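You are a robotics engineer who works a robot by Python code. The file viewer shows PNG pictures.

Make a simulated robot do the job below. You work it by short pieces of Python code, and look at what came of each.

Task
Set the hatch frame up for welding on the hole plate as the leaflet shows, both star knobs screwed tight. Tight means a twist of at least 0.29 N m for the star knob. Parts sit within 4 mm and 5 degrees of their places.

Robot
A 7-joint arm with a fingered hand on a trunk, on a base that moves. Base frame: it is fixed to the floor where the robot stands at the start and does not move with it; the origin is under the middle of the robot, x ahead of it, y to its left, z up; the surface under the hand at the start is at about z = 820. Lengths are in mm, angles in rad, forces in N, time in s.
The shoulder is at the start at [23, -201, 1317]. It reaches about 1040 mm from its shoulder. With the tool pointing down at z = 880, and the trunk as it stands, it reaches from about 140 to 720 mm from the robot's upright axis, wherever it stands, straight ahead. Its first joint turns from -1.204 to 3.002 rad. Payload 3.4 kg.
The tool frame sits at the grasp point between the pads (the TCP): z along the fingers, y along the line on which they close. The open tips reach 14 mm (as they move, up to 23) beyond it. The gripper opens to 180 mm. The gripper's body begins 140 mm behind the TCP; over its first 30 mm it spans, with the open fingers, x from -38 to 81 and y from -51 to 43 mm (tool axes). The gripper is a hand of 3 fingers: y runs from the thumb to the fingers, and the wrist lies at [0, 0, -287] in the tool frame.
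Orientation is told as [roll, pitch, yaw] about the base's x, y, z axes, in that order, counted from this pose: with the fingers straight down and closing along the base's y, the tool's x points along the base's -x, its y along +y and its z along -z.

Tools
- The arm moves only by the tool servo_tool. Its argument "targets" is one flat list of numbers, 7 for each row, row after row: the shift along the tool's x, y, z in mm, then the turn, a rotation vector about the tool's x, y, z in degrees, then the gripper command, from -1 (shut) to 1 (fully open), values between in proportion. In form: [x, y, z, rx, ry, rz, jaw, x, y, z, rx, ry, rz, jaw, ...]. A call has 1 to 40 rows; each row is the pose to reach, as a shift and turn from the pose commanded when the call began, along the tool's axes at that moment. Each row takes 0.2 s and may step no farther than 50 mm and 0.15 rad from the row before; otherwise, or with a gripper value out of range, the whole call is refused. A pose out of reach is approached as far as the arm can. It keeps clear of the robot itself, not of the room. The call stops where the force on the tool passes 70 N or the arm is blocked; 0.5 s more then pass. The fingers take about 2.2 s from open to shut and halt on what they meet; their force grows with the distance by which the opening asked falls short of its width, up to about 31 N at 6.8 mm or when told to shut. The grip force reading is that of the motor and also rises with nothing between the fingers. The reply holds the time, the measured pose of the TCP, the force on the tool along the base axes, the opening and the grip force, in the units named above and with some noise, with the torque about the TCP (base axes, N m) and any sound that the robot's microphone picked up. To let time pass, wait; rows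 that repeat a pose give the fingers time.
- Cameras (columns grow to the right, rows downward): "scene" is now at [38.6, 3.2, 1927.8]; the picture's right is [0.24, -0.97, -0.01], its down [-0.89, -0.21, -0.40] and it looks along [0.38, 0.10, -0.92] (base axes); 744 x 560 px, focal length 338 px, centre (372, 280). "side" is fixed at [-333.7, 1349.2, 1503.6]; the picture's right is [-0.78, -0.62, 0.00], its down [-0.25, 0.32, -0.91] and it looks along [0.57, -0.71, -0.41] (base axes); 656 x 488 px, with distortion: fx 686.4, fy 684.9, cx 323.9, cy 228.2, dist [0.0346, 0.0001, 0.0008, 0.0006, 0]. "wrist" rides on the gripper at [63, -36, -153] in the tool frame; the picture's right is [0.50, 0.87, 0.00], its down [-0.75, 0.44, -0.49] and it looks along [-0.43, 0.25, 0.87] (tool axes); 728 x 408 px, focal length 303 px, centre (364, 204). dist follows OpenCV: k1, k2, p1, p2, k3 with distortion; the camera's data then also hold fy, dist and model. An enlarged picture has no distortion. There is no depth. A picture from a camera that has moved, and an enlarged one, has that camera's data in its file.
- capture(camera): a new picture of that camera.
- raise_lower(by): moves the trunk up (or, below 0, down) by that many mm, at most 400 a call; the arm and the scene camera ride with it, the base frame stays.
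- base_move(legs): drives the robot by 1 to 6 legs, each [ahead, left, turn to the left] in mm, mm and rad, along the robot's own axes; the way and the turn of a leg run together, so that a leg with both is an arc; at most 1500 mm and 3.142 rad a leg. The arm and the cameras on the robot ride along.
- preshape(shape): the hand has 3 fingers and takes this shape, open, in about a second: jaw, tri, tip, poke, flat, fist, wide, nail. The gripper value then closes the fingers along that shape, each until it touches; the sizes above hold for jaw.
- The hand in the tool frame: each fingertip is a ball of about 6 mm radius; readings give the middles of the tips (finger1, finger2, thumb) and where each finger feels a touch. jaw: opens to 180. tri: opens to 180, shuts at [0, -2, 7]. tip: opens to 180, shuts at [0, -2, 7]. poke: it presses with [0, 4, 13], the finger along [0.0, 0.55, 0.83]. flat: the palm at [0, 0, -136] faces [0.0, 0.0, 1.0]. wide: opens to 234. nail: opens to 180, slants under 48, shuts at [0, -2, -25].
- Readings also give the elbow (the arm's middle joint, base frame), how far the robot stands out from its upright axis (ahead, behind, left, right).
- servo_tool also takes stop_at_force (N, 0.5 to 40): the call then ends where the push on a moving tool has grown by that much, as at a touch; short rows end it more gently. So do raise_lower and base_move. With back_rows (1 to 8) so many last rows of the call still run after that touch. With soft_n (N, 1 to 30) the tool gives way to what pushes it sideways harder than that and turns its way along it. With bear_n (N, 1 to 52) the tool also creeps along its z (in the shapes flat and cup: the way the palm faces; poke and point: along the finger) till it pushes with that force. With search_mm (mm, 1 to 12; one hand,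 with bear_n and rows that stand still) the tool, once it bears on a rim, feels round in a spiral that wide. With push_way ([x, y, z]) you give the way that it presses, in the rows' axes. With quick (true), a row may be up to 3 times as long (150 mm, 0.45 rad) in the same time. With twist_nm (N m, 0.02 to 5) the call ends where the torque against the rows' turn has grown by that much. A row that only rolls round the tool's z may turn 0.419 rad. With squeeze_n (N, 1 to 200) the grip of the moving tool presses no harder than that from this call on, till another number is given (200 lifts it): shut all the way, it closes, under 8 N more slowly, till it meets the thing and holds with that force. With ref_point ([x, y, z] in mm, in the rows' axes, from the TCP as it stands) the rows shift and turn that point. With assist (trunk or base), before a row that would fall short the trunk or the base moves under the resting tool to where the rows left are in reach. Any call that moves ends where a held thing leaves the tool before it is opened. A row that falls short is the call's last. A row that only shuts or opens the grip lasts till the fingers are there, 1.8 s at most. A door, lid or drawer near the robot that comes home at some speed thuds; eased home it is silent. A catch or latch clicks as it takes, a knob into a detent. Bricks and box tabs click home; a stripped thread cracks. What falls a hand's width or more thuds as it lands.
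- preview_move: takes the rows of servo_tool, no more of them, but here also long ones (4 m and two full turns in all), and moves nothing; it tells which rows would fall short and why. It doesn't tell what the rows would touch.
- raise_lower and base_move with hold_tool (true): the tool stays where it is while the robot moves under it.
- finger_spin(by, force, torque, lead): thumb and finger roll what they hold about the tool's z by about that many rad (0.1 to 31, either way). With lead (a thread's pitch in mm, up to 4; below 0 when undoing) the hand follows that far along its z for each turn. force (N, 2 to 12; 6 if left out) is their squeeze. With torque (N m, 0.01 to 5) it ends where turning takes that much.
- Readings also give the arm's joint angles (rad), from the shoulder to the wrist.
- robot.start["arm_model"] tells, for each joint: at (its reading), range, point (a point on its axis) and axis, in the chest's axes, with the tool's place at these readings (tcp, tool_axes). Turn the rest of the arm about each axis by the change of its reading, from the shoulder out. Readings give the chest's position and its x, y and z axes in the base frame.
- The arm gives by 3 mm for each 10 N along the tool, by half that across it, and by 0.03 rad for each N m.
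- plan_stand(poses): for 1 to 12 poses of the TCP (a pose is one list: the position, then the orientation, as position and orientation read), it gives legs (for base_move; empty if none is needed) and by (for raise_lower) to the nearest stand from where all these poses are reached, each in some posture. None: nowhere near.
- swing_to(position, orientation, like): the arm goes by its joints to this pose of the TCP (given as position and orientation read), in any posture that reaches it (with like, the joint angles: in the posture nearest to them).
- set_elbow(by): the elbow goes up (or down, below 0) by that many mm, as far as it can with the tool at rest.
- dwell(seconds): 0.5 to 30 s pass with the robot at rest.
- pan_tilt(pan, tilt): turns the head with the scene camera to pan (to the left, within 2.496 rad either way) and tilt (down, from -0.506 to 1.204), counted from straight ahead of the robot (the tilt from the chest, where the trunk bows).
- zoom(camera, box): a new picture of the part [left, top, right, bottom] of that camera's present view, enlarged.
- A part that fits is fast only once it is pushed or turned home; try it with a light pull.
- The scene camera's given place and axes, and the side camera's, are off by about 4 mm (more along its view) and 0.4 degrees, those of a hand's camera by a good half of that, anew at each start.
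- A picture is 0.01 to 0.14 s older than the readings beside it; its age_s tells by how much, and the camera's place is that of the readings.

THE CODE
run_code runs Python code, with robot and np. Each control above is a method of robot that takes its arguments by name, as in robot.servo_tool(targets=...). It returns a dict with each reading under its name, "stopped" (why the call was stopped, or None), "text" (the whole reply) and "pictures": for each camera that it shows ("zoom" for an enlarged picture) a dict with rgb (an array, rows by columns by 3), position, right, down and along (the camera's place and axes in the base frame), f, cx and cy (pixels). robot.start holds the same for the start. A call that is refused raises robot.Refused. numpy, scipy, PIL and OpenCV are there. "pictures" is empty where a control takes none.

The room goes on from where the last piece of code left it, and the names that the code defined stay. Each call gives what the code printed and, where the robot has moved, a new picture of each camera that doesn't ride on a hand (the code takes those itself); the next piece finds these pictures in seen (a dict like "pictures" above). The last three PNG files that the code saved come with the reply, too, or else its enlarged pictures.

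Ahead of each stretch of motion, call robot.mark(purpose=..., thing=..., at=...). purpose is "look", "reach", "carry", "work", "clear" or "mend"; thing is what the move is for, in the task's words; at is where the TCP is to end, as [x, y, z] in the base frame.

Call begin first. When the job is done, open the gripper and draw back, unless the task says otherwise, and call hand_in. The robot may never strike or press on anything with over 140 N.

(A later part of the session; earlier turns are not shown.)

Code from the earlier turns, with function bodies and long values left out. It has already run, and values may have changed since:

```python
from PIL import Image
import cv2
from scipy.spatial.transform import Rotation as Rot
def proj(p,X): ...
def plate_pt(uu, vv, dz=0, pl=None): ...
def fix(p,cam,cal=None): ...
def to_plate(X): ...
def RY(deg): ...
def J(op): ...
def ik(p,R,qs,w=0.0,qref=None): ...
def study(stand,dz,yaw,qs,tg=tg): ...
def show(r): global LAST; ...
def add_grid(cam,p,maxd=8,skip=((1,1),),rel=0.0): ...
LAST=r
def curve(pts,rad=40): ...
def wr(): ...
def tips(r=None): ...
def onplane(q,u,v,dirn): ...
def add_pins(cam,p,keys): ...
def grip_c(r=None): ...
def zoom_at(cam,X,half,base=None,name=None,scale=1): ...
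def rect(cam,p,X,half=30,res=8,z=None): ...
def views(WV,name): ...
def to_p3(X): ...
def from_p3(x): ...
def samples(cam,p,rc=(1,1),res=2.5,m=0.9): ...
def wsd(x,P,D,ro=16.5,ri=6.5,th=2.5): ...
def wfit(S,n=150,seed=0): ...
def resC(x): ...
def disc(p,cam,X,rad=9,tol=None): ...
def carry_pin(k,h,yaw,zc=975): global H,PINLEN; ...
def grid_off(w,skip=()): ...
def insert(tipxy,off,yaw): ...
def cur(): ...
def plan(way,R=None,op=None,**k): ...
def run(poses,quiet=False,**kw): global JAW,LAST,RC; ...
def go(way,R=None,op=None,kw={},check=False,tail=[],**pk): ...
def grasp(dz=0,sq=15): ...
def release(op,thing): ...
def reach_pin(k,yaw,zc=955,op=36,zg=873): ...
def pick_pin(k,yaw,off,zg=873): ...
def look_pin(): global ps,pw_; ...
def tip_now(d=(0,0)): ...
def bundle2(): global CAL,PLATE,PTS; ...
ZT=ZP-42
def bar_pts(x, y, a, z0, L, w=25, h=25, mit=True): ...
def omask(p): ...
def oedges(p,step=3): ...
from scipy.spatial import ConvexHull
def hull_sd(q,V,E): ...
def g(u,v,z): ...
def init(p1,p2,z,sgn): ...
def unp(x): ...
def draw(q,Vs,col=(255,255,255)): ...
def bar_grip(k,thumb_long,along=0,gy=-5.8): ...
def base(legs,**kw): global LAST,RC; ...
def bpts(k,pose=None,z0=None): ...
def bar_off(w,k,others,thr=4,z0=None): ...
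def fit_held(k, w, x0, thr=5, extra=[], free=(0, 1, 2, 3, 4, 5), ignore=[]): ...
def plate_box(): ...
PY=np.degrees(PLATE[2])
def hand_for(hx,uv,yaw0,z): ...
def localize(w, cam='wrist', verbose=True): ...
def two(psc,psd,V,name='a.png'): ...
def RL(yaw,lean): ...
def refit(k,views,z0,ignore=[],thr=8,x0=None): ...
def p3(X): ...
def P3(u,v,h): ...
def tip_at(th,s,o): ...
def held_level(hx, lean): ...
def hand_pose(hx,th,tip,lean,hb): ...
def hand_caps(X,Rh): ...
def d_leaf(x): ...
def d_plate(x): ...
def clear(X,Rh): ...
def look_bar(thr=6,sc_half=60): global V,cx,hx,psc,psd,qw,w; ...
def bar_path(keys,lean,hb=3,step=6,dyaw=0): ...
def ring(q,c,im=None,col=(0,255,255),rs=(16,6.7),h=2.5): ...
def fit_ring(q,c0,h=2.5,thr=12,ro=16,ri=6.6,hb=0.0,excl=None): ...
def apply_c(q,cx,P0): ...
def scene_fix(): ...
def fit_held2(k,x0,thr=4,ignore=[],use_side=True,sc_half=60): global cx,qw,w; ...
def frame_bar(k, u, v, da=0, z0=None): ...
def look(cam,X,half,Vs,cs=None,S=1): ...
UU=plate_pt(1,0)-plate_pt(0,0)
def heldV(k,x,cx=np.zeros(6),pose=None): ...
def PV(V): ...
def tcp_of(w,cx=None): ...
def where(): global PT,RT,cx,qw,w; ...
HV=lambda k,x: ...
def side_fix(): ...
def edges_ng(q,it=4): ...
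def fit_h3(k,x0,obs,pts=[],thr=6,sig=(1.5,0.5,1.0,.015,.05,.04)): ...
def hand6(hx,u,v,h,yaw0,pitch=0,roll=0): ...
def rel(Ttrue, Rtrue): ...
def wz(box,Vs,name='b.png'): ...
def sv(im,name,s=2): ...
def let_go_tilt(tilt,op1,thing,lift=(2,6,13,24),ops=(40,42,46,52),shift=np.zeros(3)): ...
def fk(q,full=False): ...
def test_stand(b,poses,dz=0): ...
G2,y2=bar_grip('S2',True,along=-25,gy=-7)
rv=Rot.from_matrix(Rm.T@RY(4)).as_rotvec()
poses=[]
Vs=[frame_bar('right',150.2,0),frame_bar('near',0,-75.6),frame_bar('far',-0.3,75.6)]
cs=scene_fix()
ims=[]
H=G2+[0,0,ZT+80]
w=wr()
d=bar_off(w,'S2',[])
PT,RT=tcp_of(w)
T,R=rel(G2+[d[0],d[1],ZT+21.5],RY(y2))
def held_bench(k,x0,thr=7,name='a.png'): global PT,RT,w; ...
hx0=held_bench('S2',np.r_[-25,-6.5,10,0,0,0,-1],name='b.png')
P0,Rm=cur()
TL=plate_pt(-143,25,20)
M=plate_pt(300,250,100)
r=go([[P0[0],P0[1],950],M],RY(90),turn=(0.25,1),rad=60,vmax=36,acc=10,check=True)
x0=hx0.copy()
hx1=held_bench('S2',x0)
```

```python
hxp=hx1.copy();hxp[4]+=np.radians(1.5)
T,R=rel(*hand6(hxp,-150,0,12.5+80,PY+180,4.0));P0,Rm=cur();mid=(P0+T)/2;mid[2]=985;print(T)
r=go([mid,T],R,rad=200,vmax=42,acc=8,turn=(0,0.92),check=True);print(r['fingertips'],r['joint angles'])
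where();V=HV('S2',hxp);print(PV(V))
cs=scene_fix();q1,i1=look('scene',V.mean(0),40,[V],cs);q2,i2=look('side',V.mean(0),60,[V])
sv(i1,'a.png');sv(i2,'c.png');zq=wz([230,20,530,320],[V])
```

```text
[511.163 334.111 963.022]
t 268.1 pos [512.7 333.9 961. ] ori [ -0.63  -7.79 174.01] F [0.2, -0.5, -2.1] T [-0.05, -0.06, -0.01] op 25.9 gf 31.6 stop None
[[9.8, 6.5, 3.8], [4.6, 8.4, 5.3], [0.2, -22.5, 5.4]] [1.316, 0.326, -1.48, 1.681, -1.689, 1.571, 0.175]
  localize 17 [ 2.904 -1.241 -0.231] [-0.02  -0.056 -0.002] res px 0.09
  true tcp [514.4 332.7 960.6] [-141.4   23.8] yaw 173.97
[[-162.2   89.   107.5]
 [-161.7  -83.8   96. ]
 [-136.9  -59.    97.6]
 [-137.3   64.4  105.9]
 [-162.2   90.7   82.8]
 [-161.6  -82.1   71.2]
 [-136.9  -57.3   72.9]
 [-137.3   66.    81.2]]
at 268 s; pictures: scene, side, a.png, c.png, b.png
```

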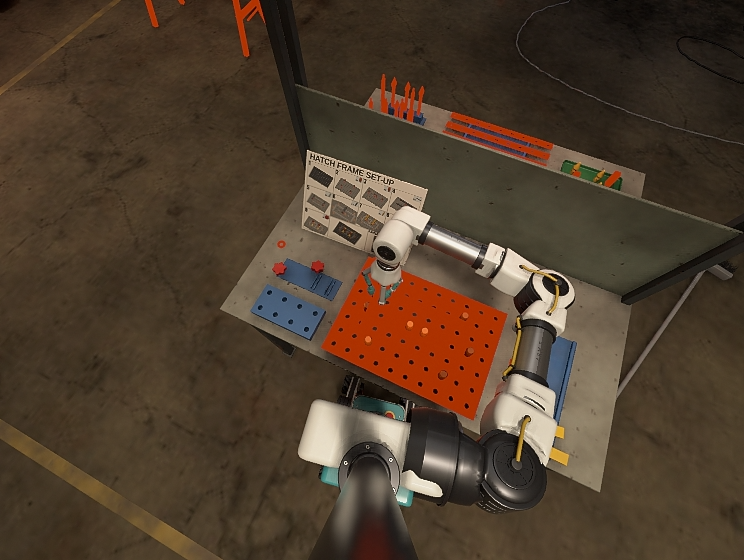

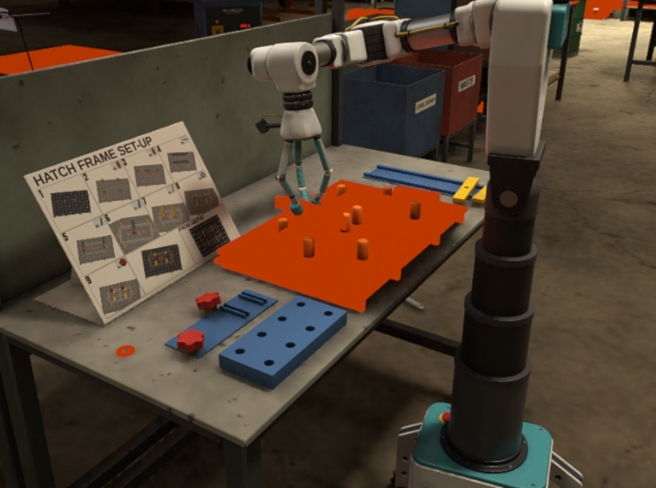

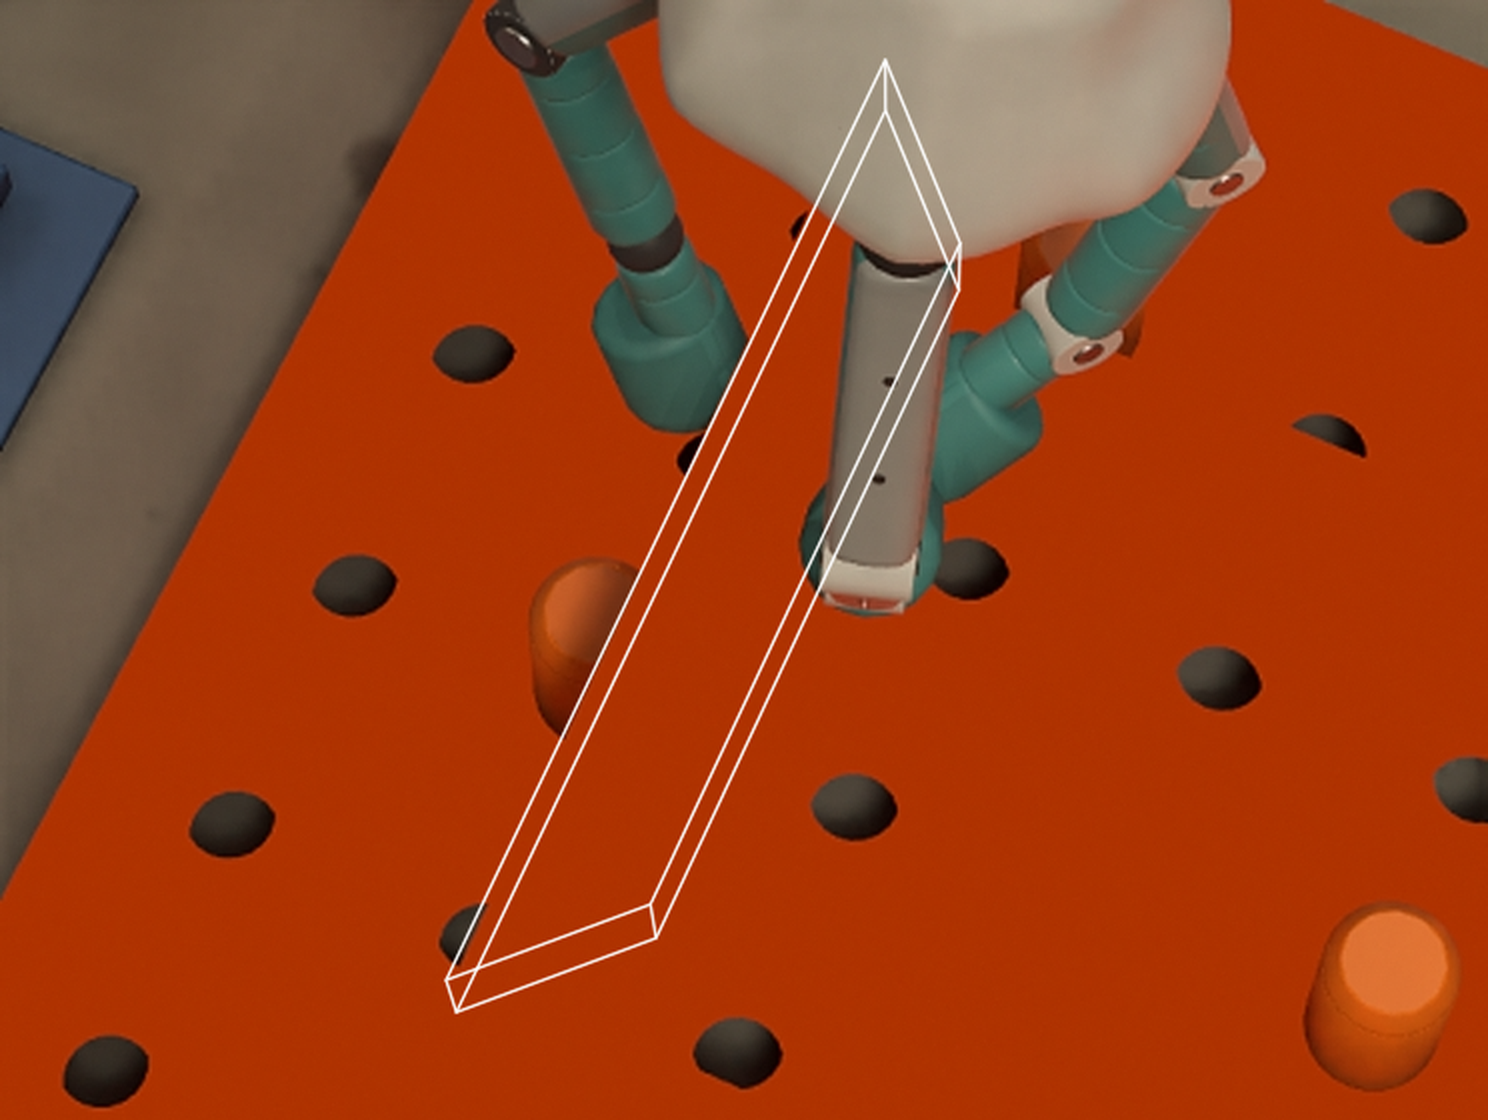

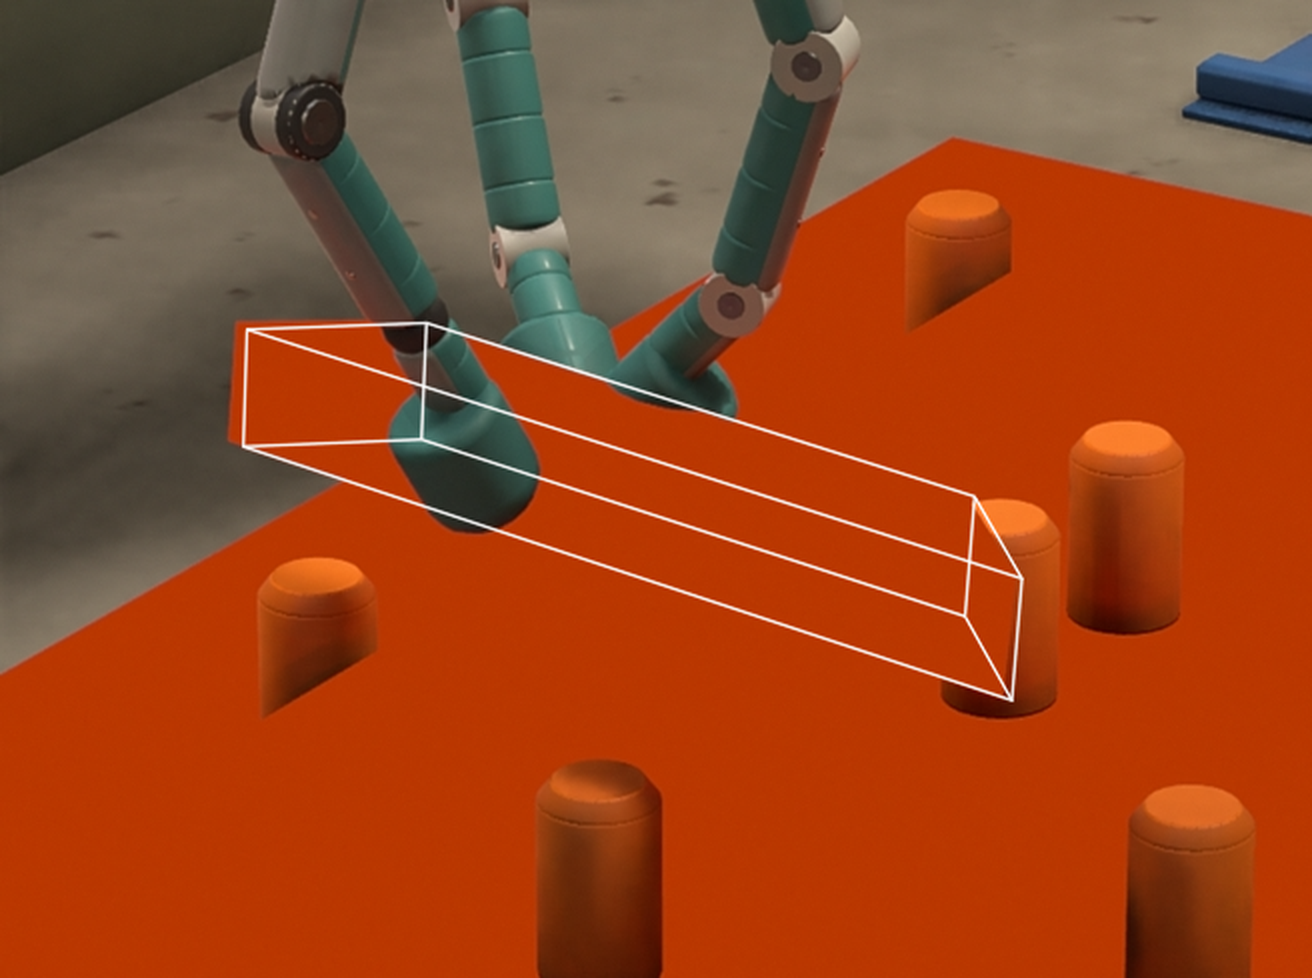

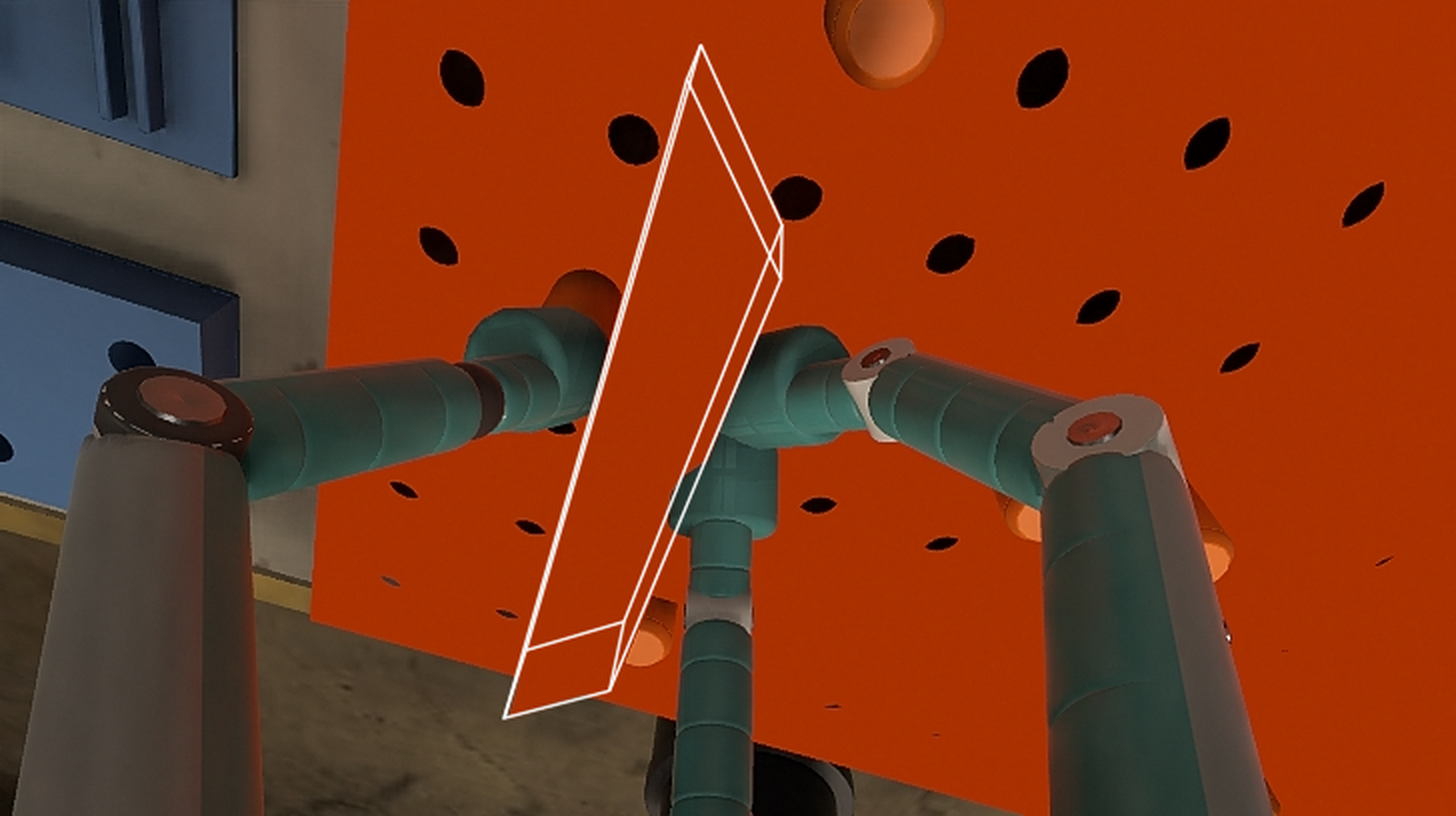

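```python
pts=[(q1,np.array([[748,344],[638,570],[488,908],[460,965]])/2),(q2,np.array([[234,335],[230,430],[300,320]])/2)]
hx=fit_h3('S2',hxp,[(q2,edges_ng(q2)),(q1,edges_ng(q1)),(zq,edges_ng(zq))],pts,thr=4);V=HV('S2',hx);print(PV(V))
def dots(q,V,name):
    im=cv2.resize(q['rgb'],None,fx=2,fy=2,interpolation=cv2.INTER_LANCZOS4)
    for V_ in (V if isinstance(V,list) else [V]):
        c=proj(q,V_)*2;h=ConvexHull(c);pp=c[h.vertices]
        for a,b in zip(pp,np.roll(pp,1,0)):
            for t in np.linspace(0,1,max(2,int(np.linalg.norm(a-b)/14))): cv2.circle(im,tuple(((a+(b-a)*t-0.5)*16).astype(int)),20,(255,255,255),-1,cv2.LINE_AA,4)
    Image.fromarray(im).save(name)
dots(q1,V,'a.png');dots(q2,V,'c.png');dots(zq,V,'b.png')
```

```text
held [-17.69   -4.141  13.247] [ -0.847  11.935 -12.983] [303, 238, 202] [array([-0.6,  2. , -0.6,  0.2]), array([0.2, 0.3, 0.4])]
[[-163.3   91.1  108.8]
 [-160.6  -81.6   95.9]
 [-136.2  -56.5   97.7]
 [-138.1   66.7  106.9]
 [-163.4   92.9   84.1]
 [-160.7  -79.8   71.2]
 [-136.3  -54.7   73. ]
 [-138.2   68.6   82.2]]
at 268 s; pictures: a.png, c.png, b.png
```

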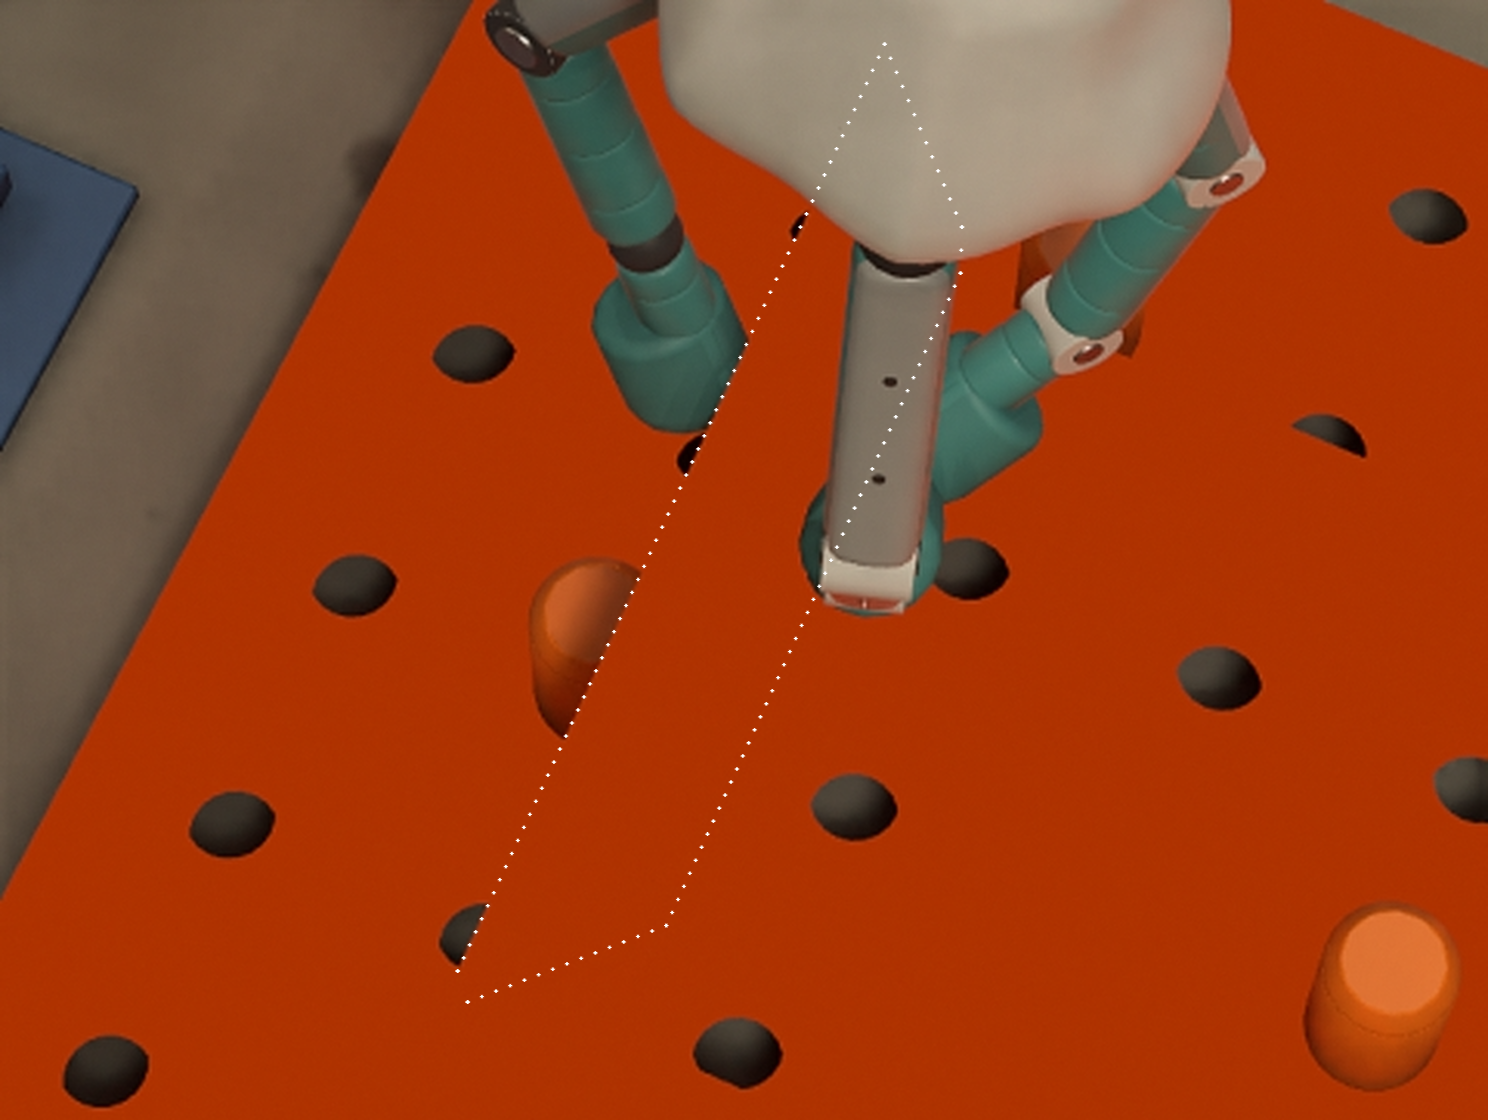

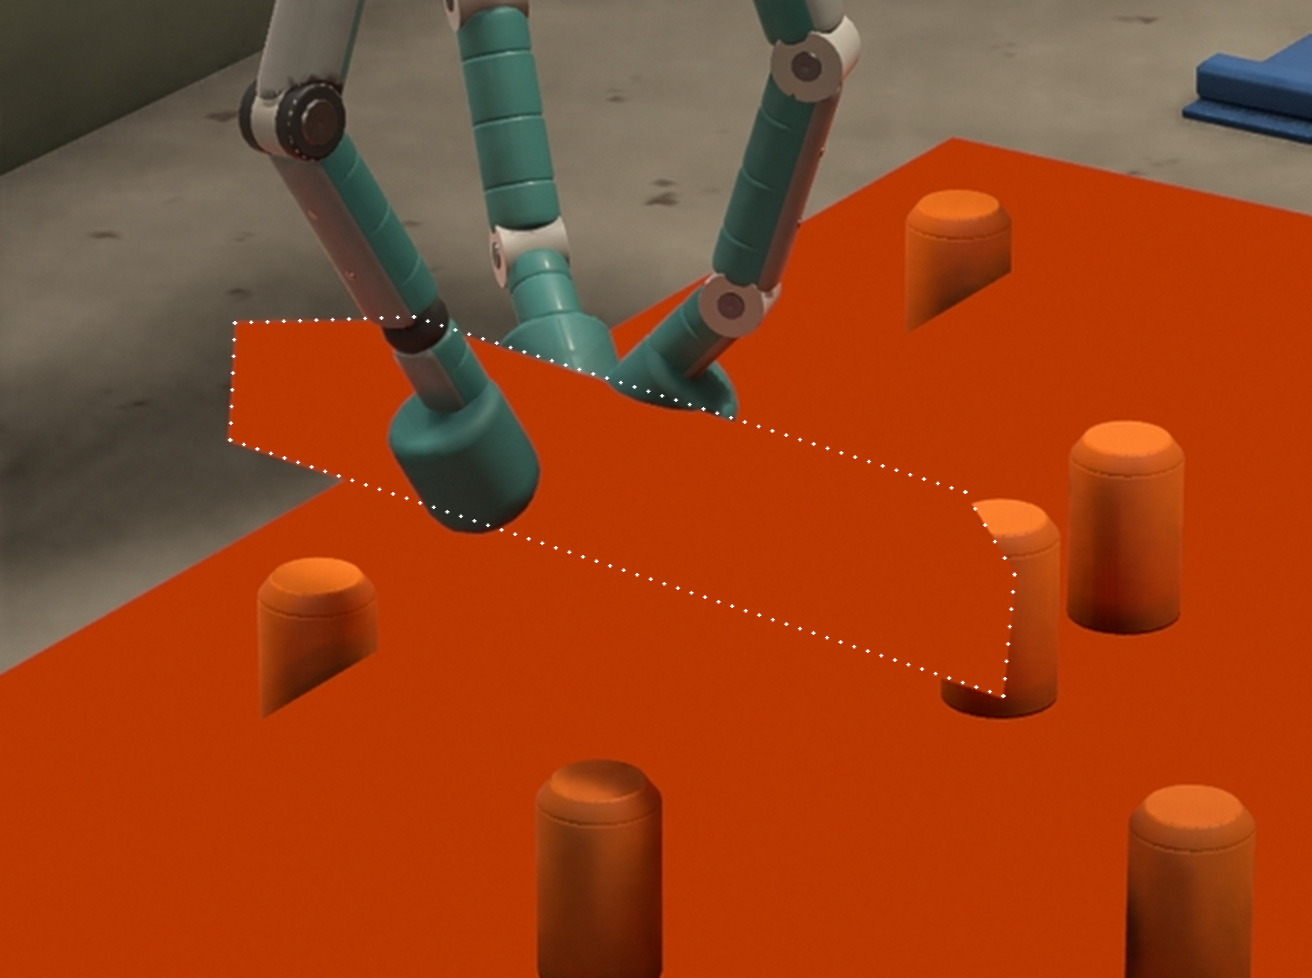

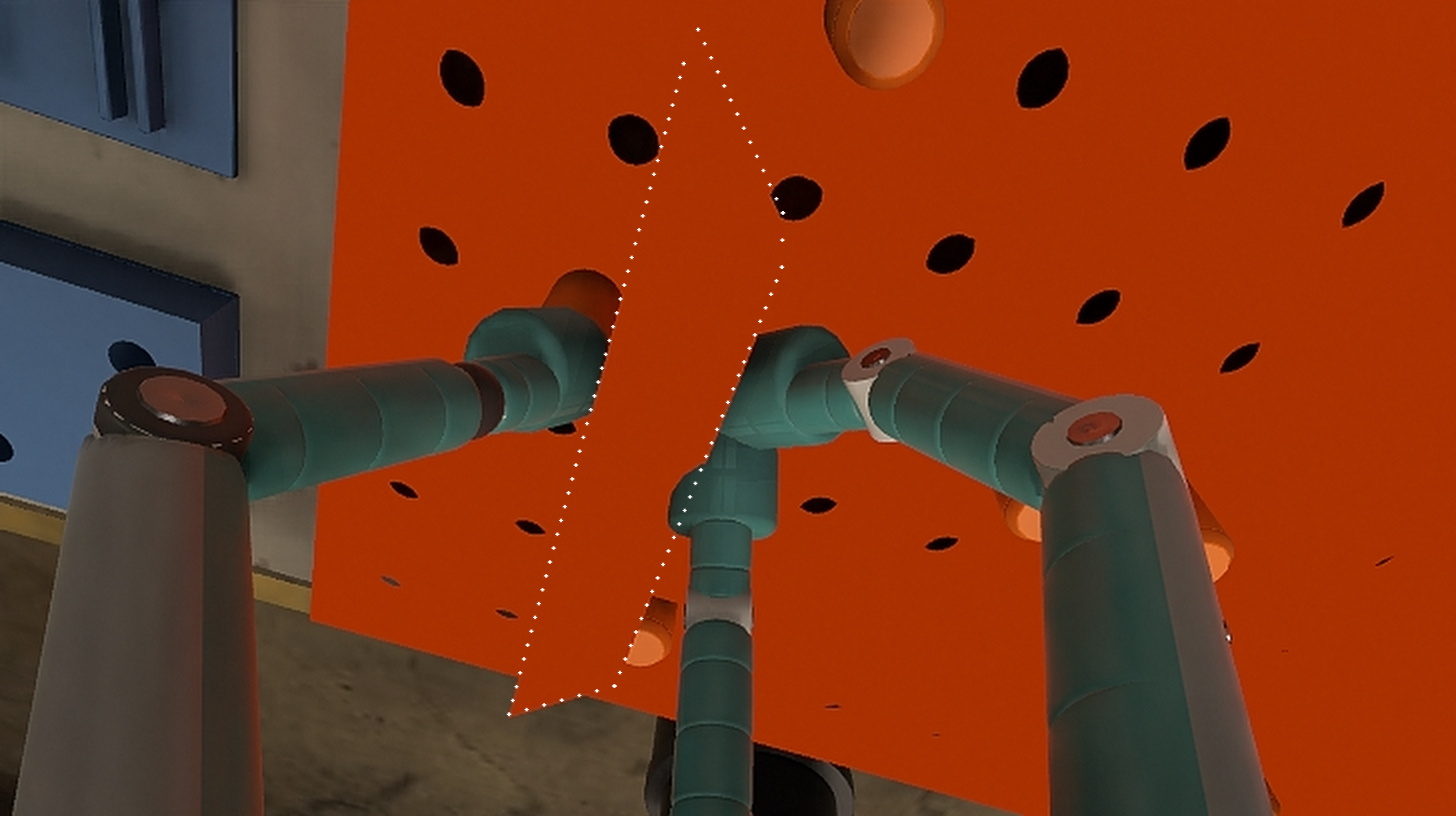

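```python
hxp=hx.copy();hxp[4]+=np.radians(0.6)
Tt,Rt=hand6(hxp,-150.1,0.3,12.5+34,PY+180,3.0);print('thumb',to_plate(Tt+Rt@LAST['fingertips'][2]),'fingers',[to_plate(Tt+Rt@f_) for f_ in LAST['fingertips'][:2]])
T,R=rel(Tt,Rt);P0,_=cur();print(T-P0)
r=go([[T[0],T[1],T[2]+18],T],R,kw=dict(stop_at_force=5),vmax=5,acc=2,rad=10,turn=(0,0.6))
where();V=HV('S2',hxp);print(PV(V),r['fingertips'])
cs=scene_fix();q1,_=look('scene',V.mean(0),40,[V],cs);q2,_=look('side',V.mean(0),60,[V]);zq=wz([230,20,530,320],[V])
dots(q1,V,'a.png');dots(q2,V,'c.png');dots(zq,V,'b.png')
```

```text
thumb [-163.725   22.887] fingers [array([-133.279,   25.855]), array([-132.637,   20.188])]
[ -5.311  -0.347 -44.068]
t 270.8 pos [506.3 333.5 916.2] ori [ -0.23  -9.51 173.15] F [-0.7, 1.2, -1.7] T [0.0, -0.05, -0.03] op 25.9 gf 31.0 stop None
  localize 13 [ 2.17  -0.664 -0.166] [ 0.051 -0.027 -0.002] res px 0.12
  true tcp [509.7 331.7 916.9] [-140.9   19. ] yaw 173.2
[[-161.9   86.6   63.8]
 [-161.6  -86.4   54.6]
 [-136.8  -61.5   56. ]
 [-137.1   61.9   62.5]
 [-161.9   87.9   39.1]
 [-161.6  -85.1   29.9]
 [-136.8  -60.2   31.2]
 [-137.1   63.2   37.7]] [[9.8, 6.5, 3.8], [4.6, 8.4, 5.3], [0.2, -22.5, 5.4]]
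at 271 s; pictures: scene, side, a.png, c.png, b.png
```

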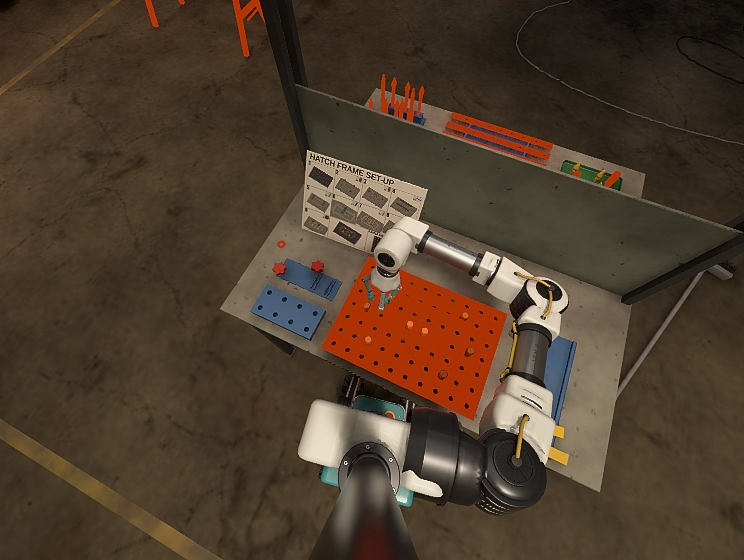

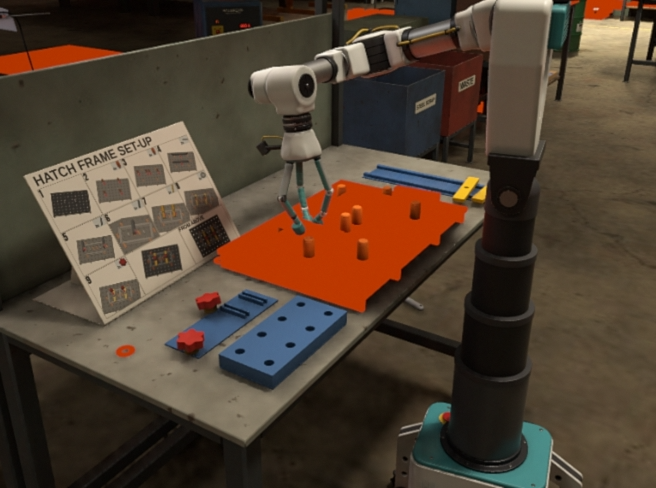

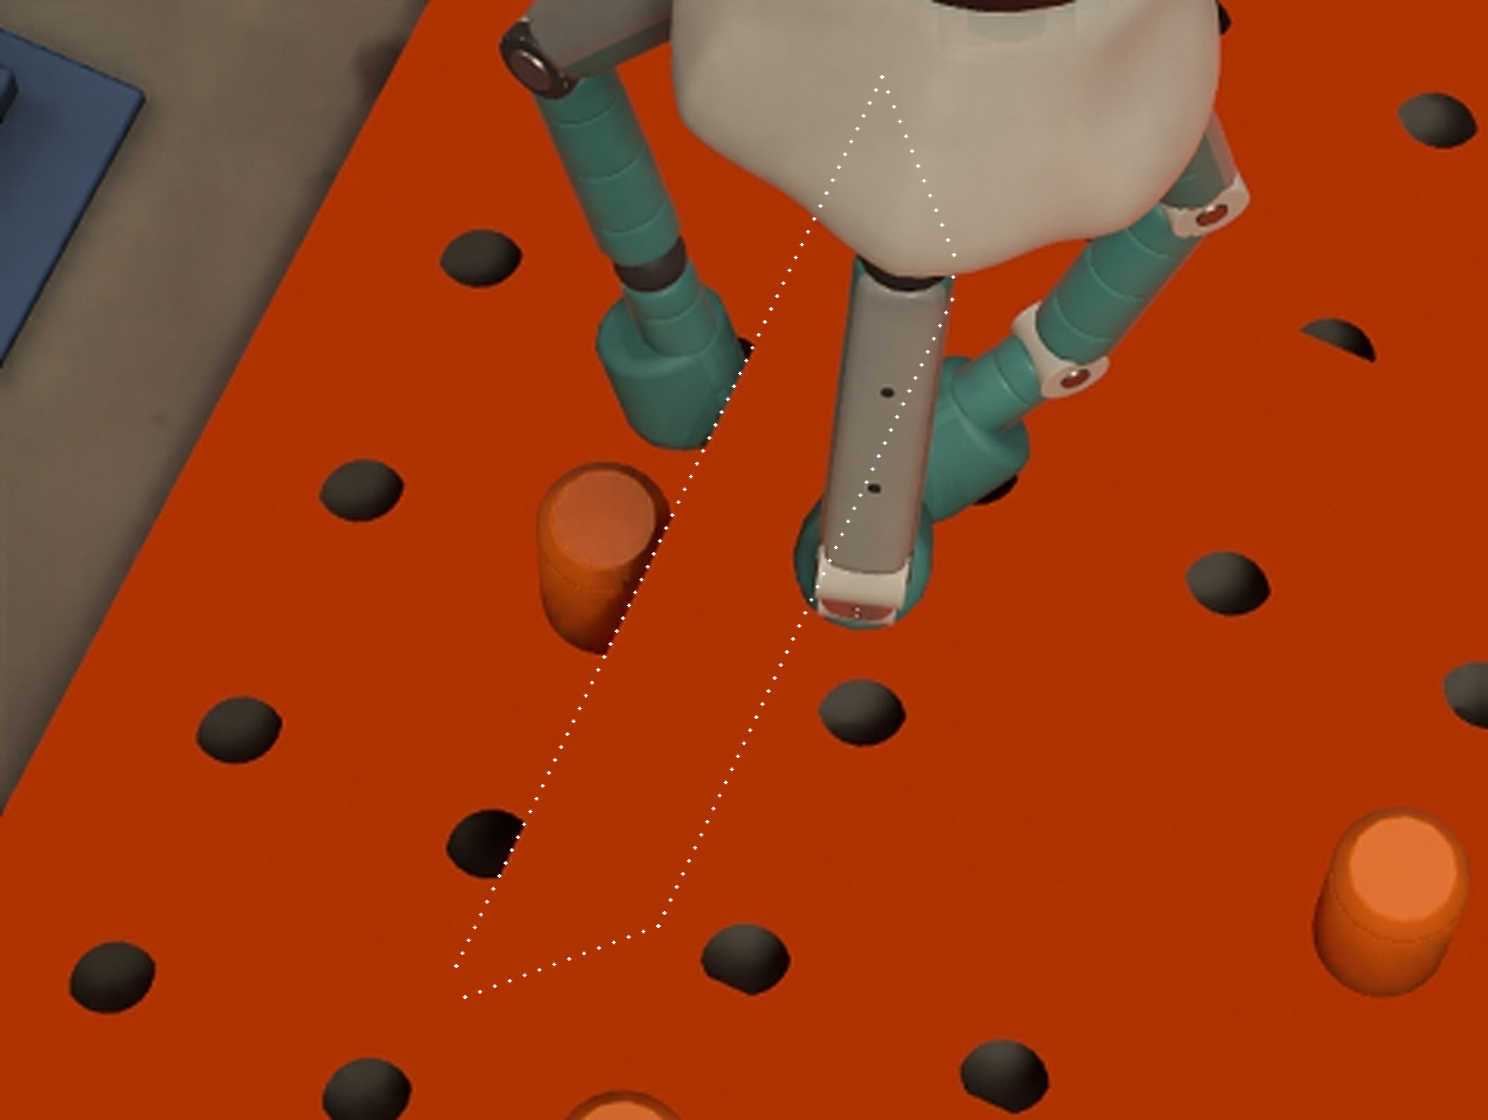

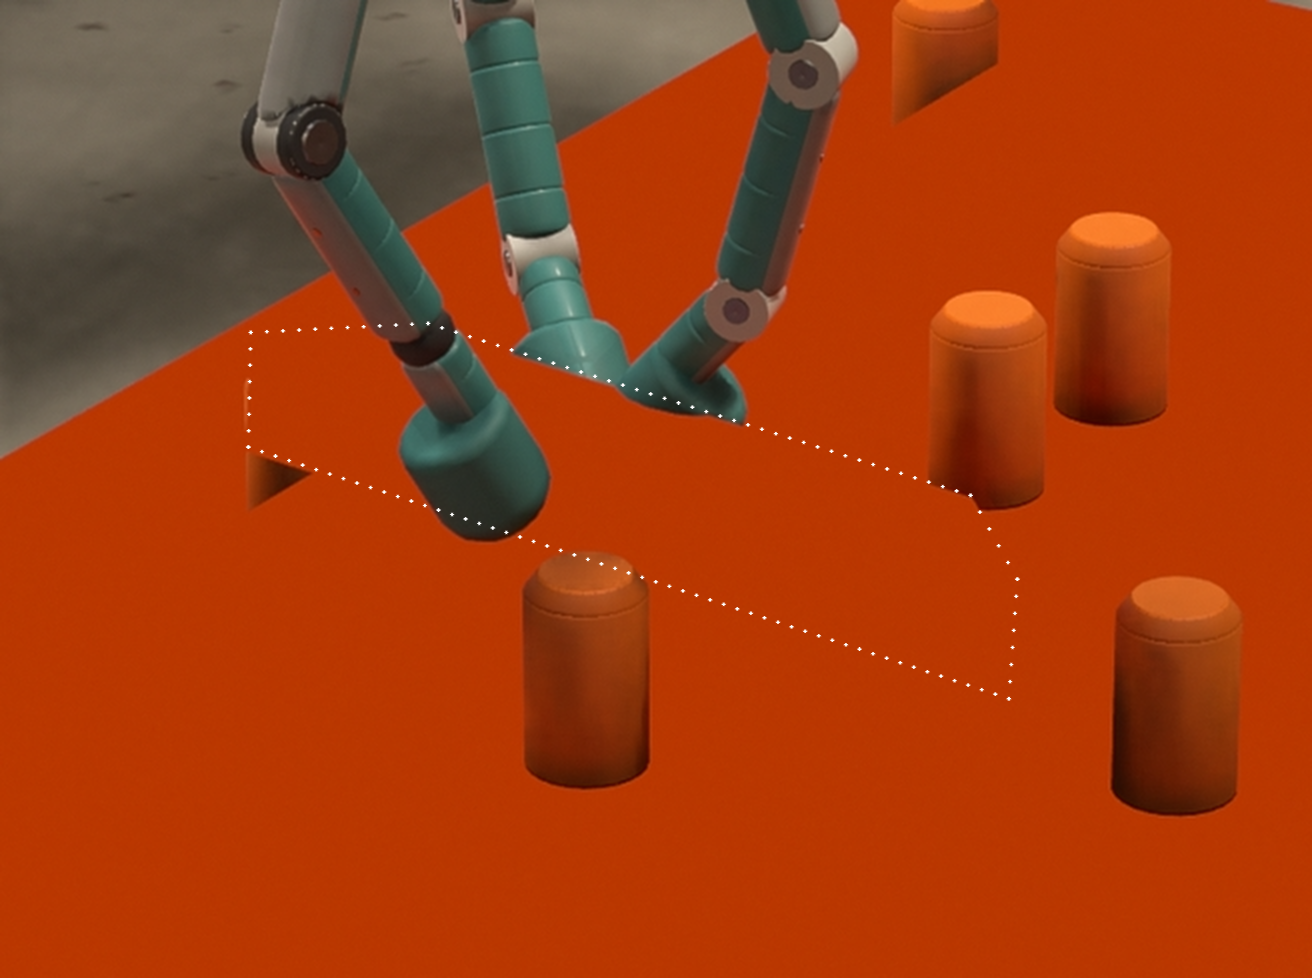

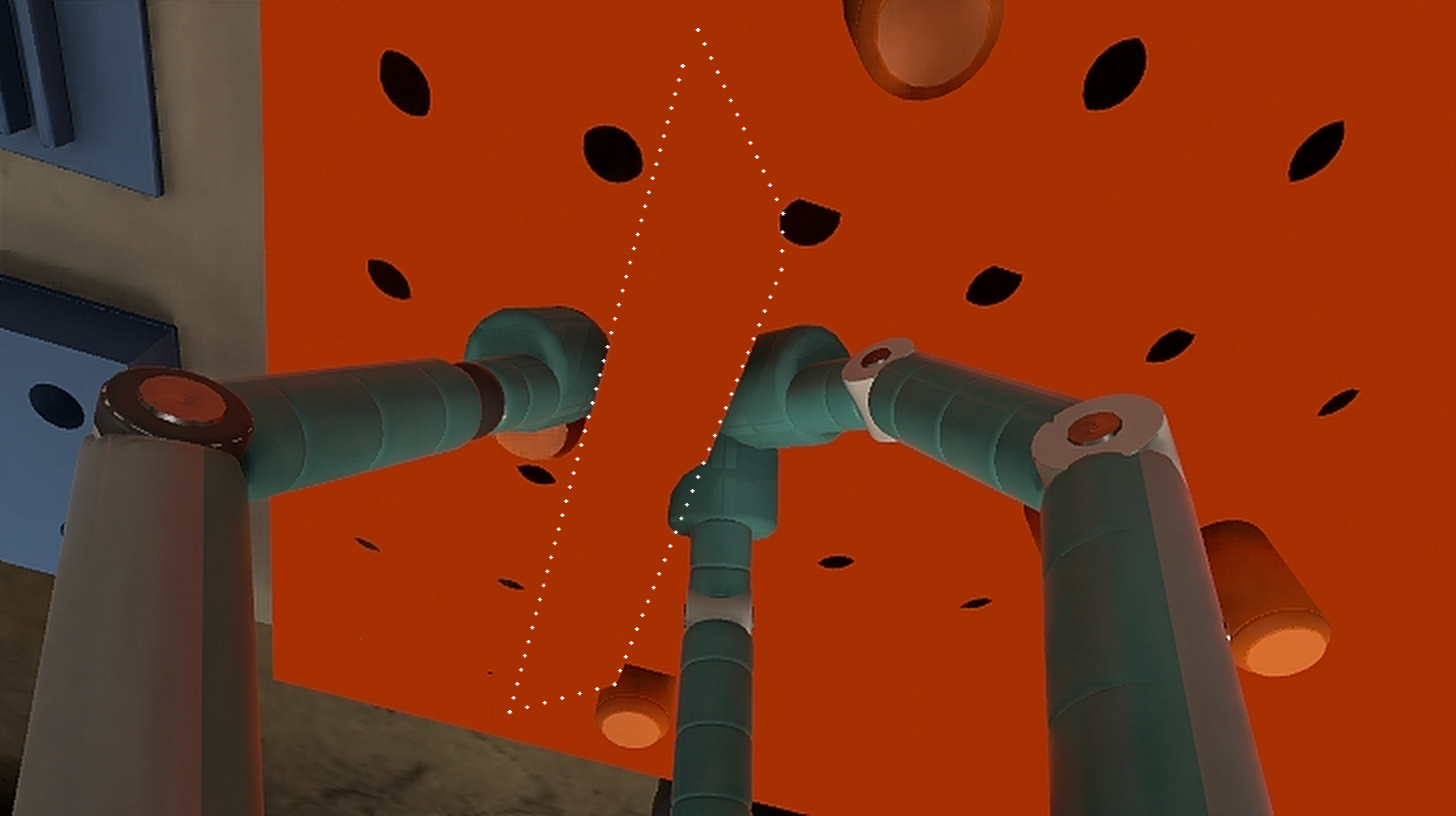

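```python
T,R=rel(*hand6(hxp,-150.3,0.2,12.5-3.0,PY+180,3.0));P0,_=cur();print(T-P0)
r=go([[T[0],T[1],P0[2]-3],T],R,kw=dict(stop_at_force=7),vmax=3.5,acc=2,rad=2,turn=(0,0.2))
where();V=HV('S2',hxp);print(PV(V),r['fingertips'])
Vl=frame_bar('left',-150.2,0)
cs=scene_fix();q1,_=look('scene',V.mean(0),40,[V],cs);q2,_=look('side',V.mean(0),60,[V]);zq=wz([230,20,530,320],[V])
dots(q1,Vl,'a.png');dots(q2,Vl,'c.png');dots(zq,Vl,'b.png')
```

```text
[ -0.699   0.843 -37.363]
t 273.5 pos [507.1 334.2 881.9] ori [ -0.23  -9.63 173.15] F [1.1, -1.2, 4.7] T [-0.04, -0.01, -0.06] op 25.7 gf 30.8 stop None
  localize 5 [ 1.625 -0.874 -0.011] [ 0.079 -0.029 -0.106] res px 0.08
  true tcp [509.3 332.9 882.2] [-142.1   18.7] yaw 173.09
[[-163.    86.3   29.1]
 [-163.   -86.6   20.1]
 [-138.2  -61.8   21.3]
 [-138.2   61.6   27.8]
 [-163.1   87.6    4.4]
 [-163.1  -85.3   -4.7]
 [-138.3  -60.6   -3.4]
 [-138.3   62.9    3. ]] [[9.8, 6.5, 3.8], [4.6, 8.4, 5.3], [0.2, -22.5, 5.4]]
at 273 s; pictures: scene, side, a.png, c.png, b.png
```

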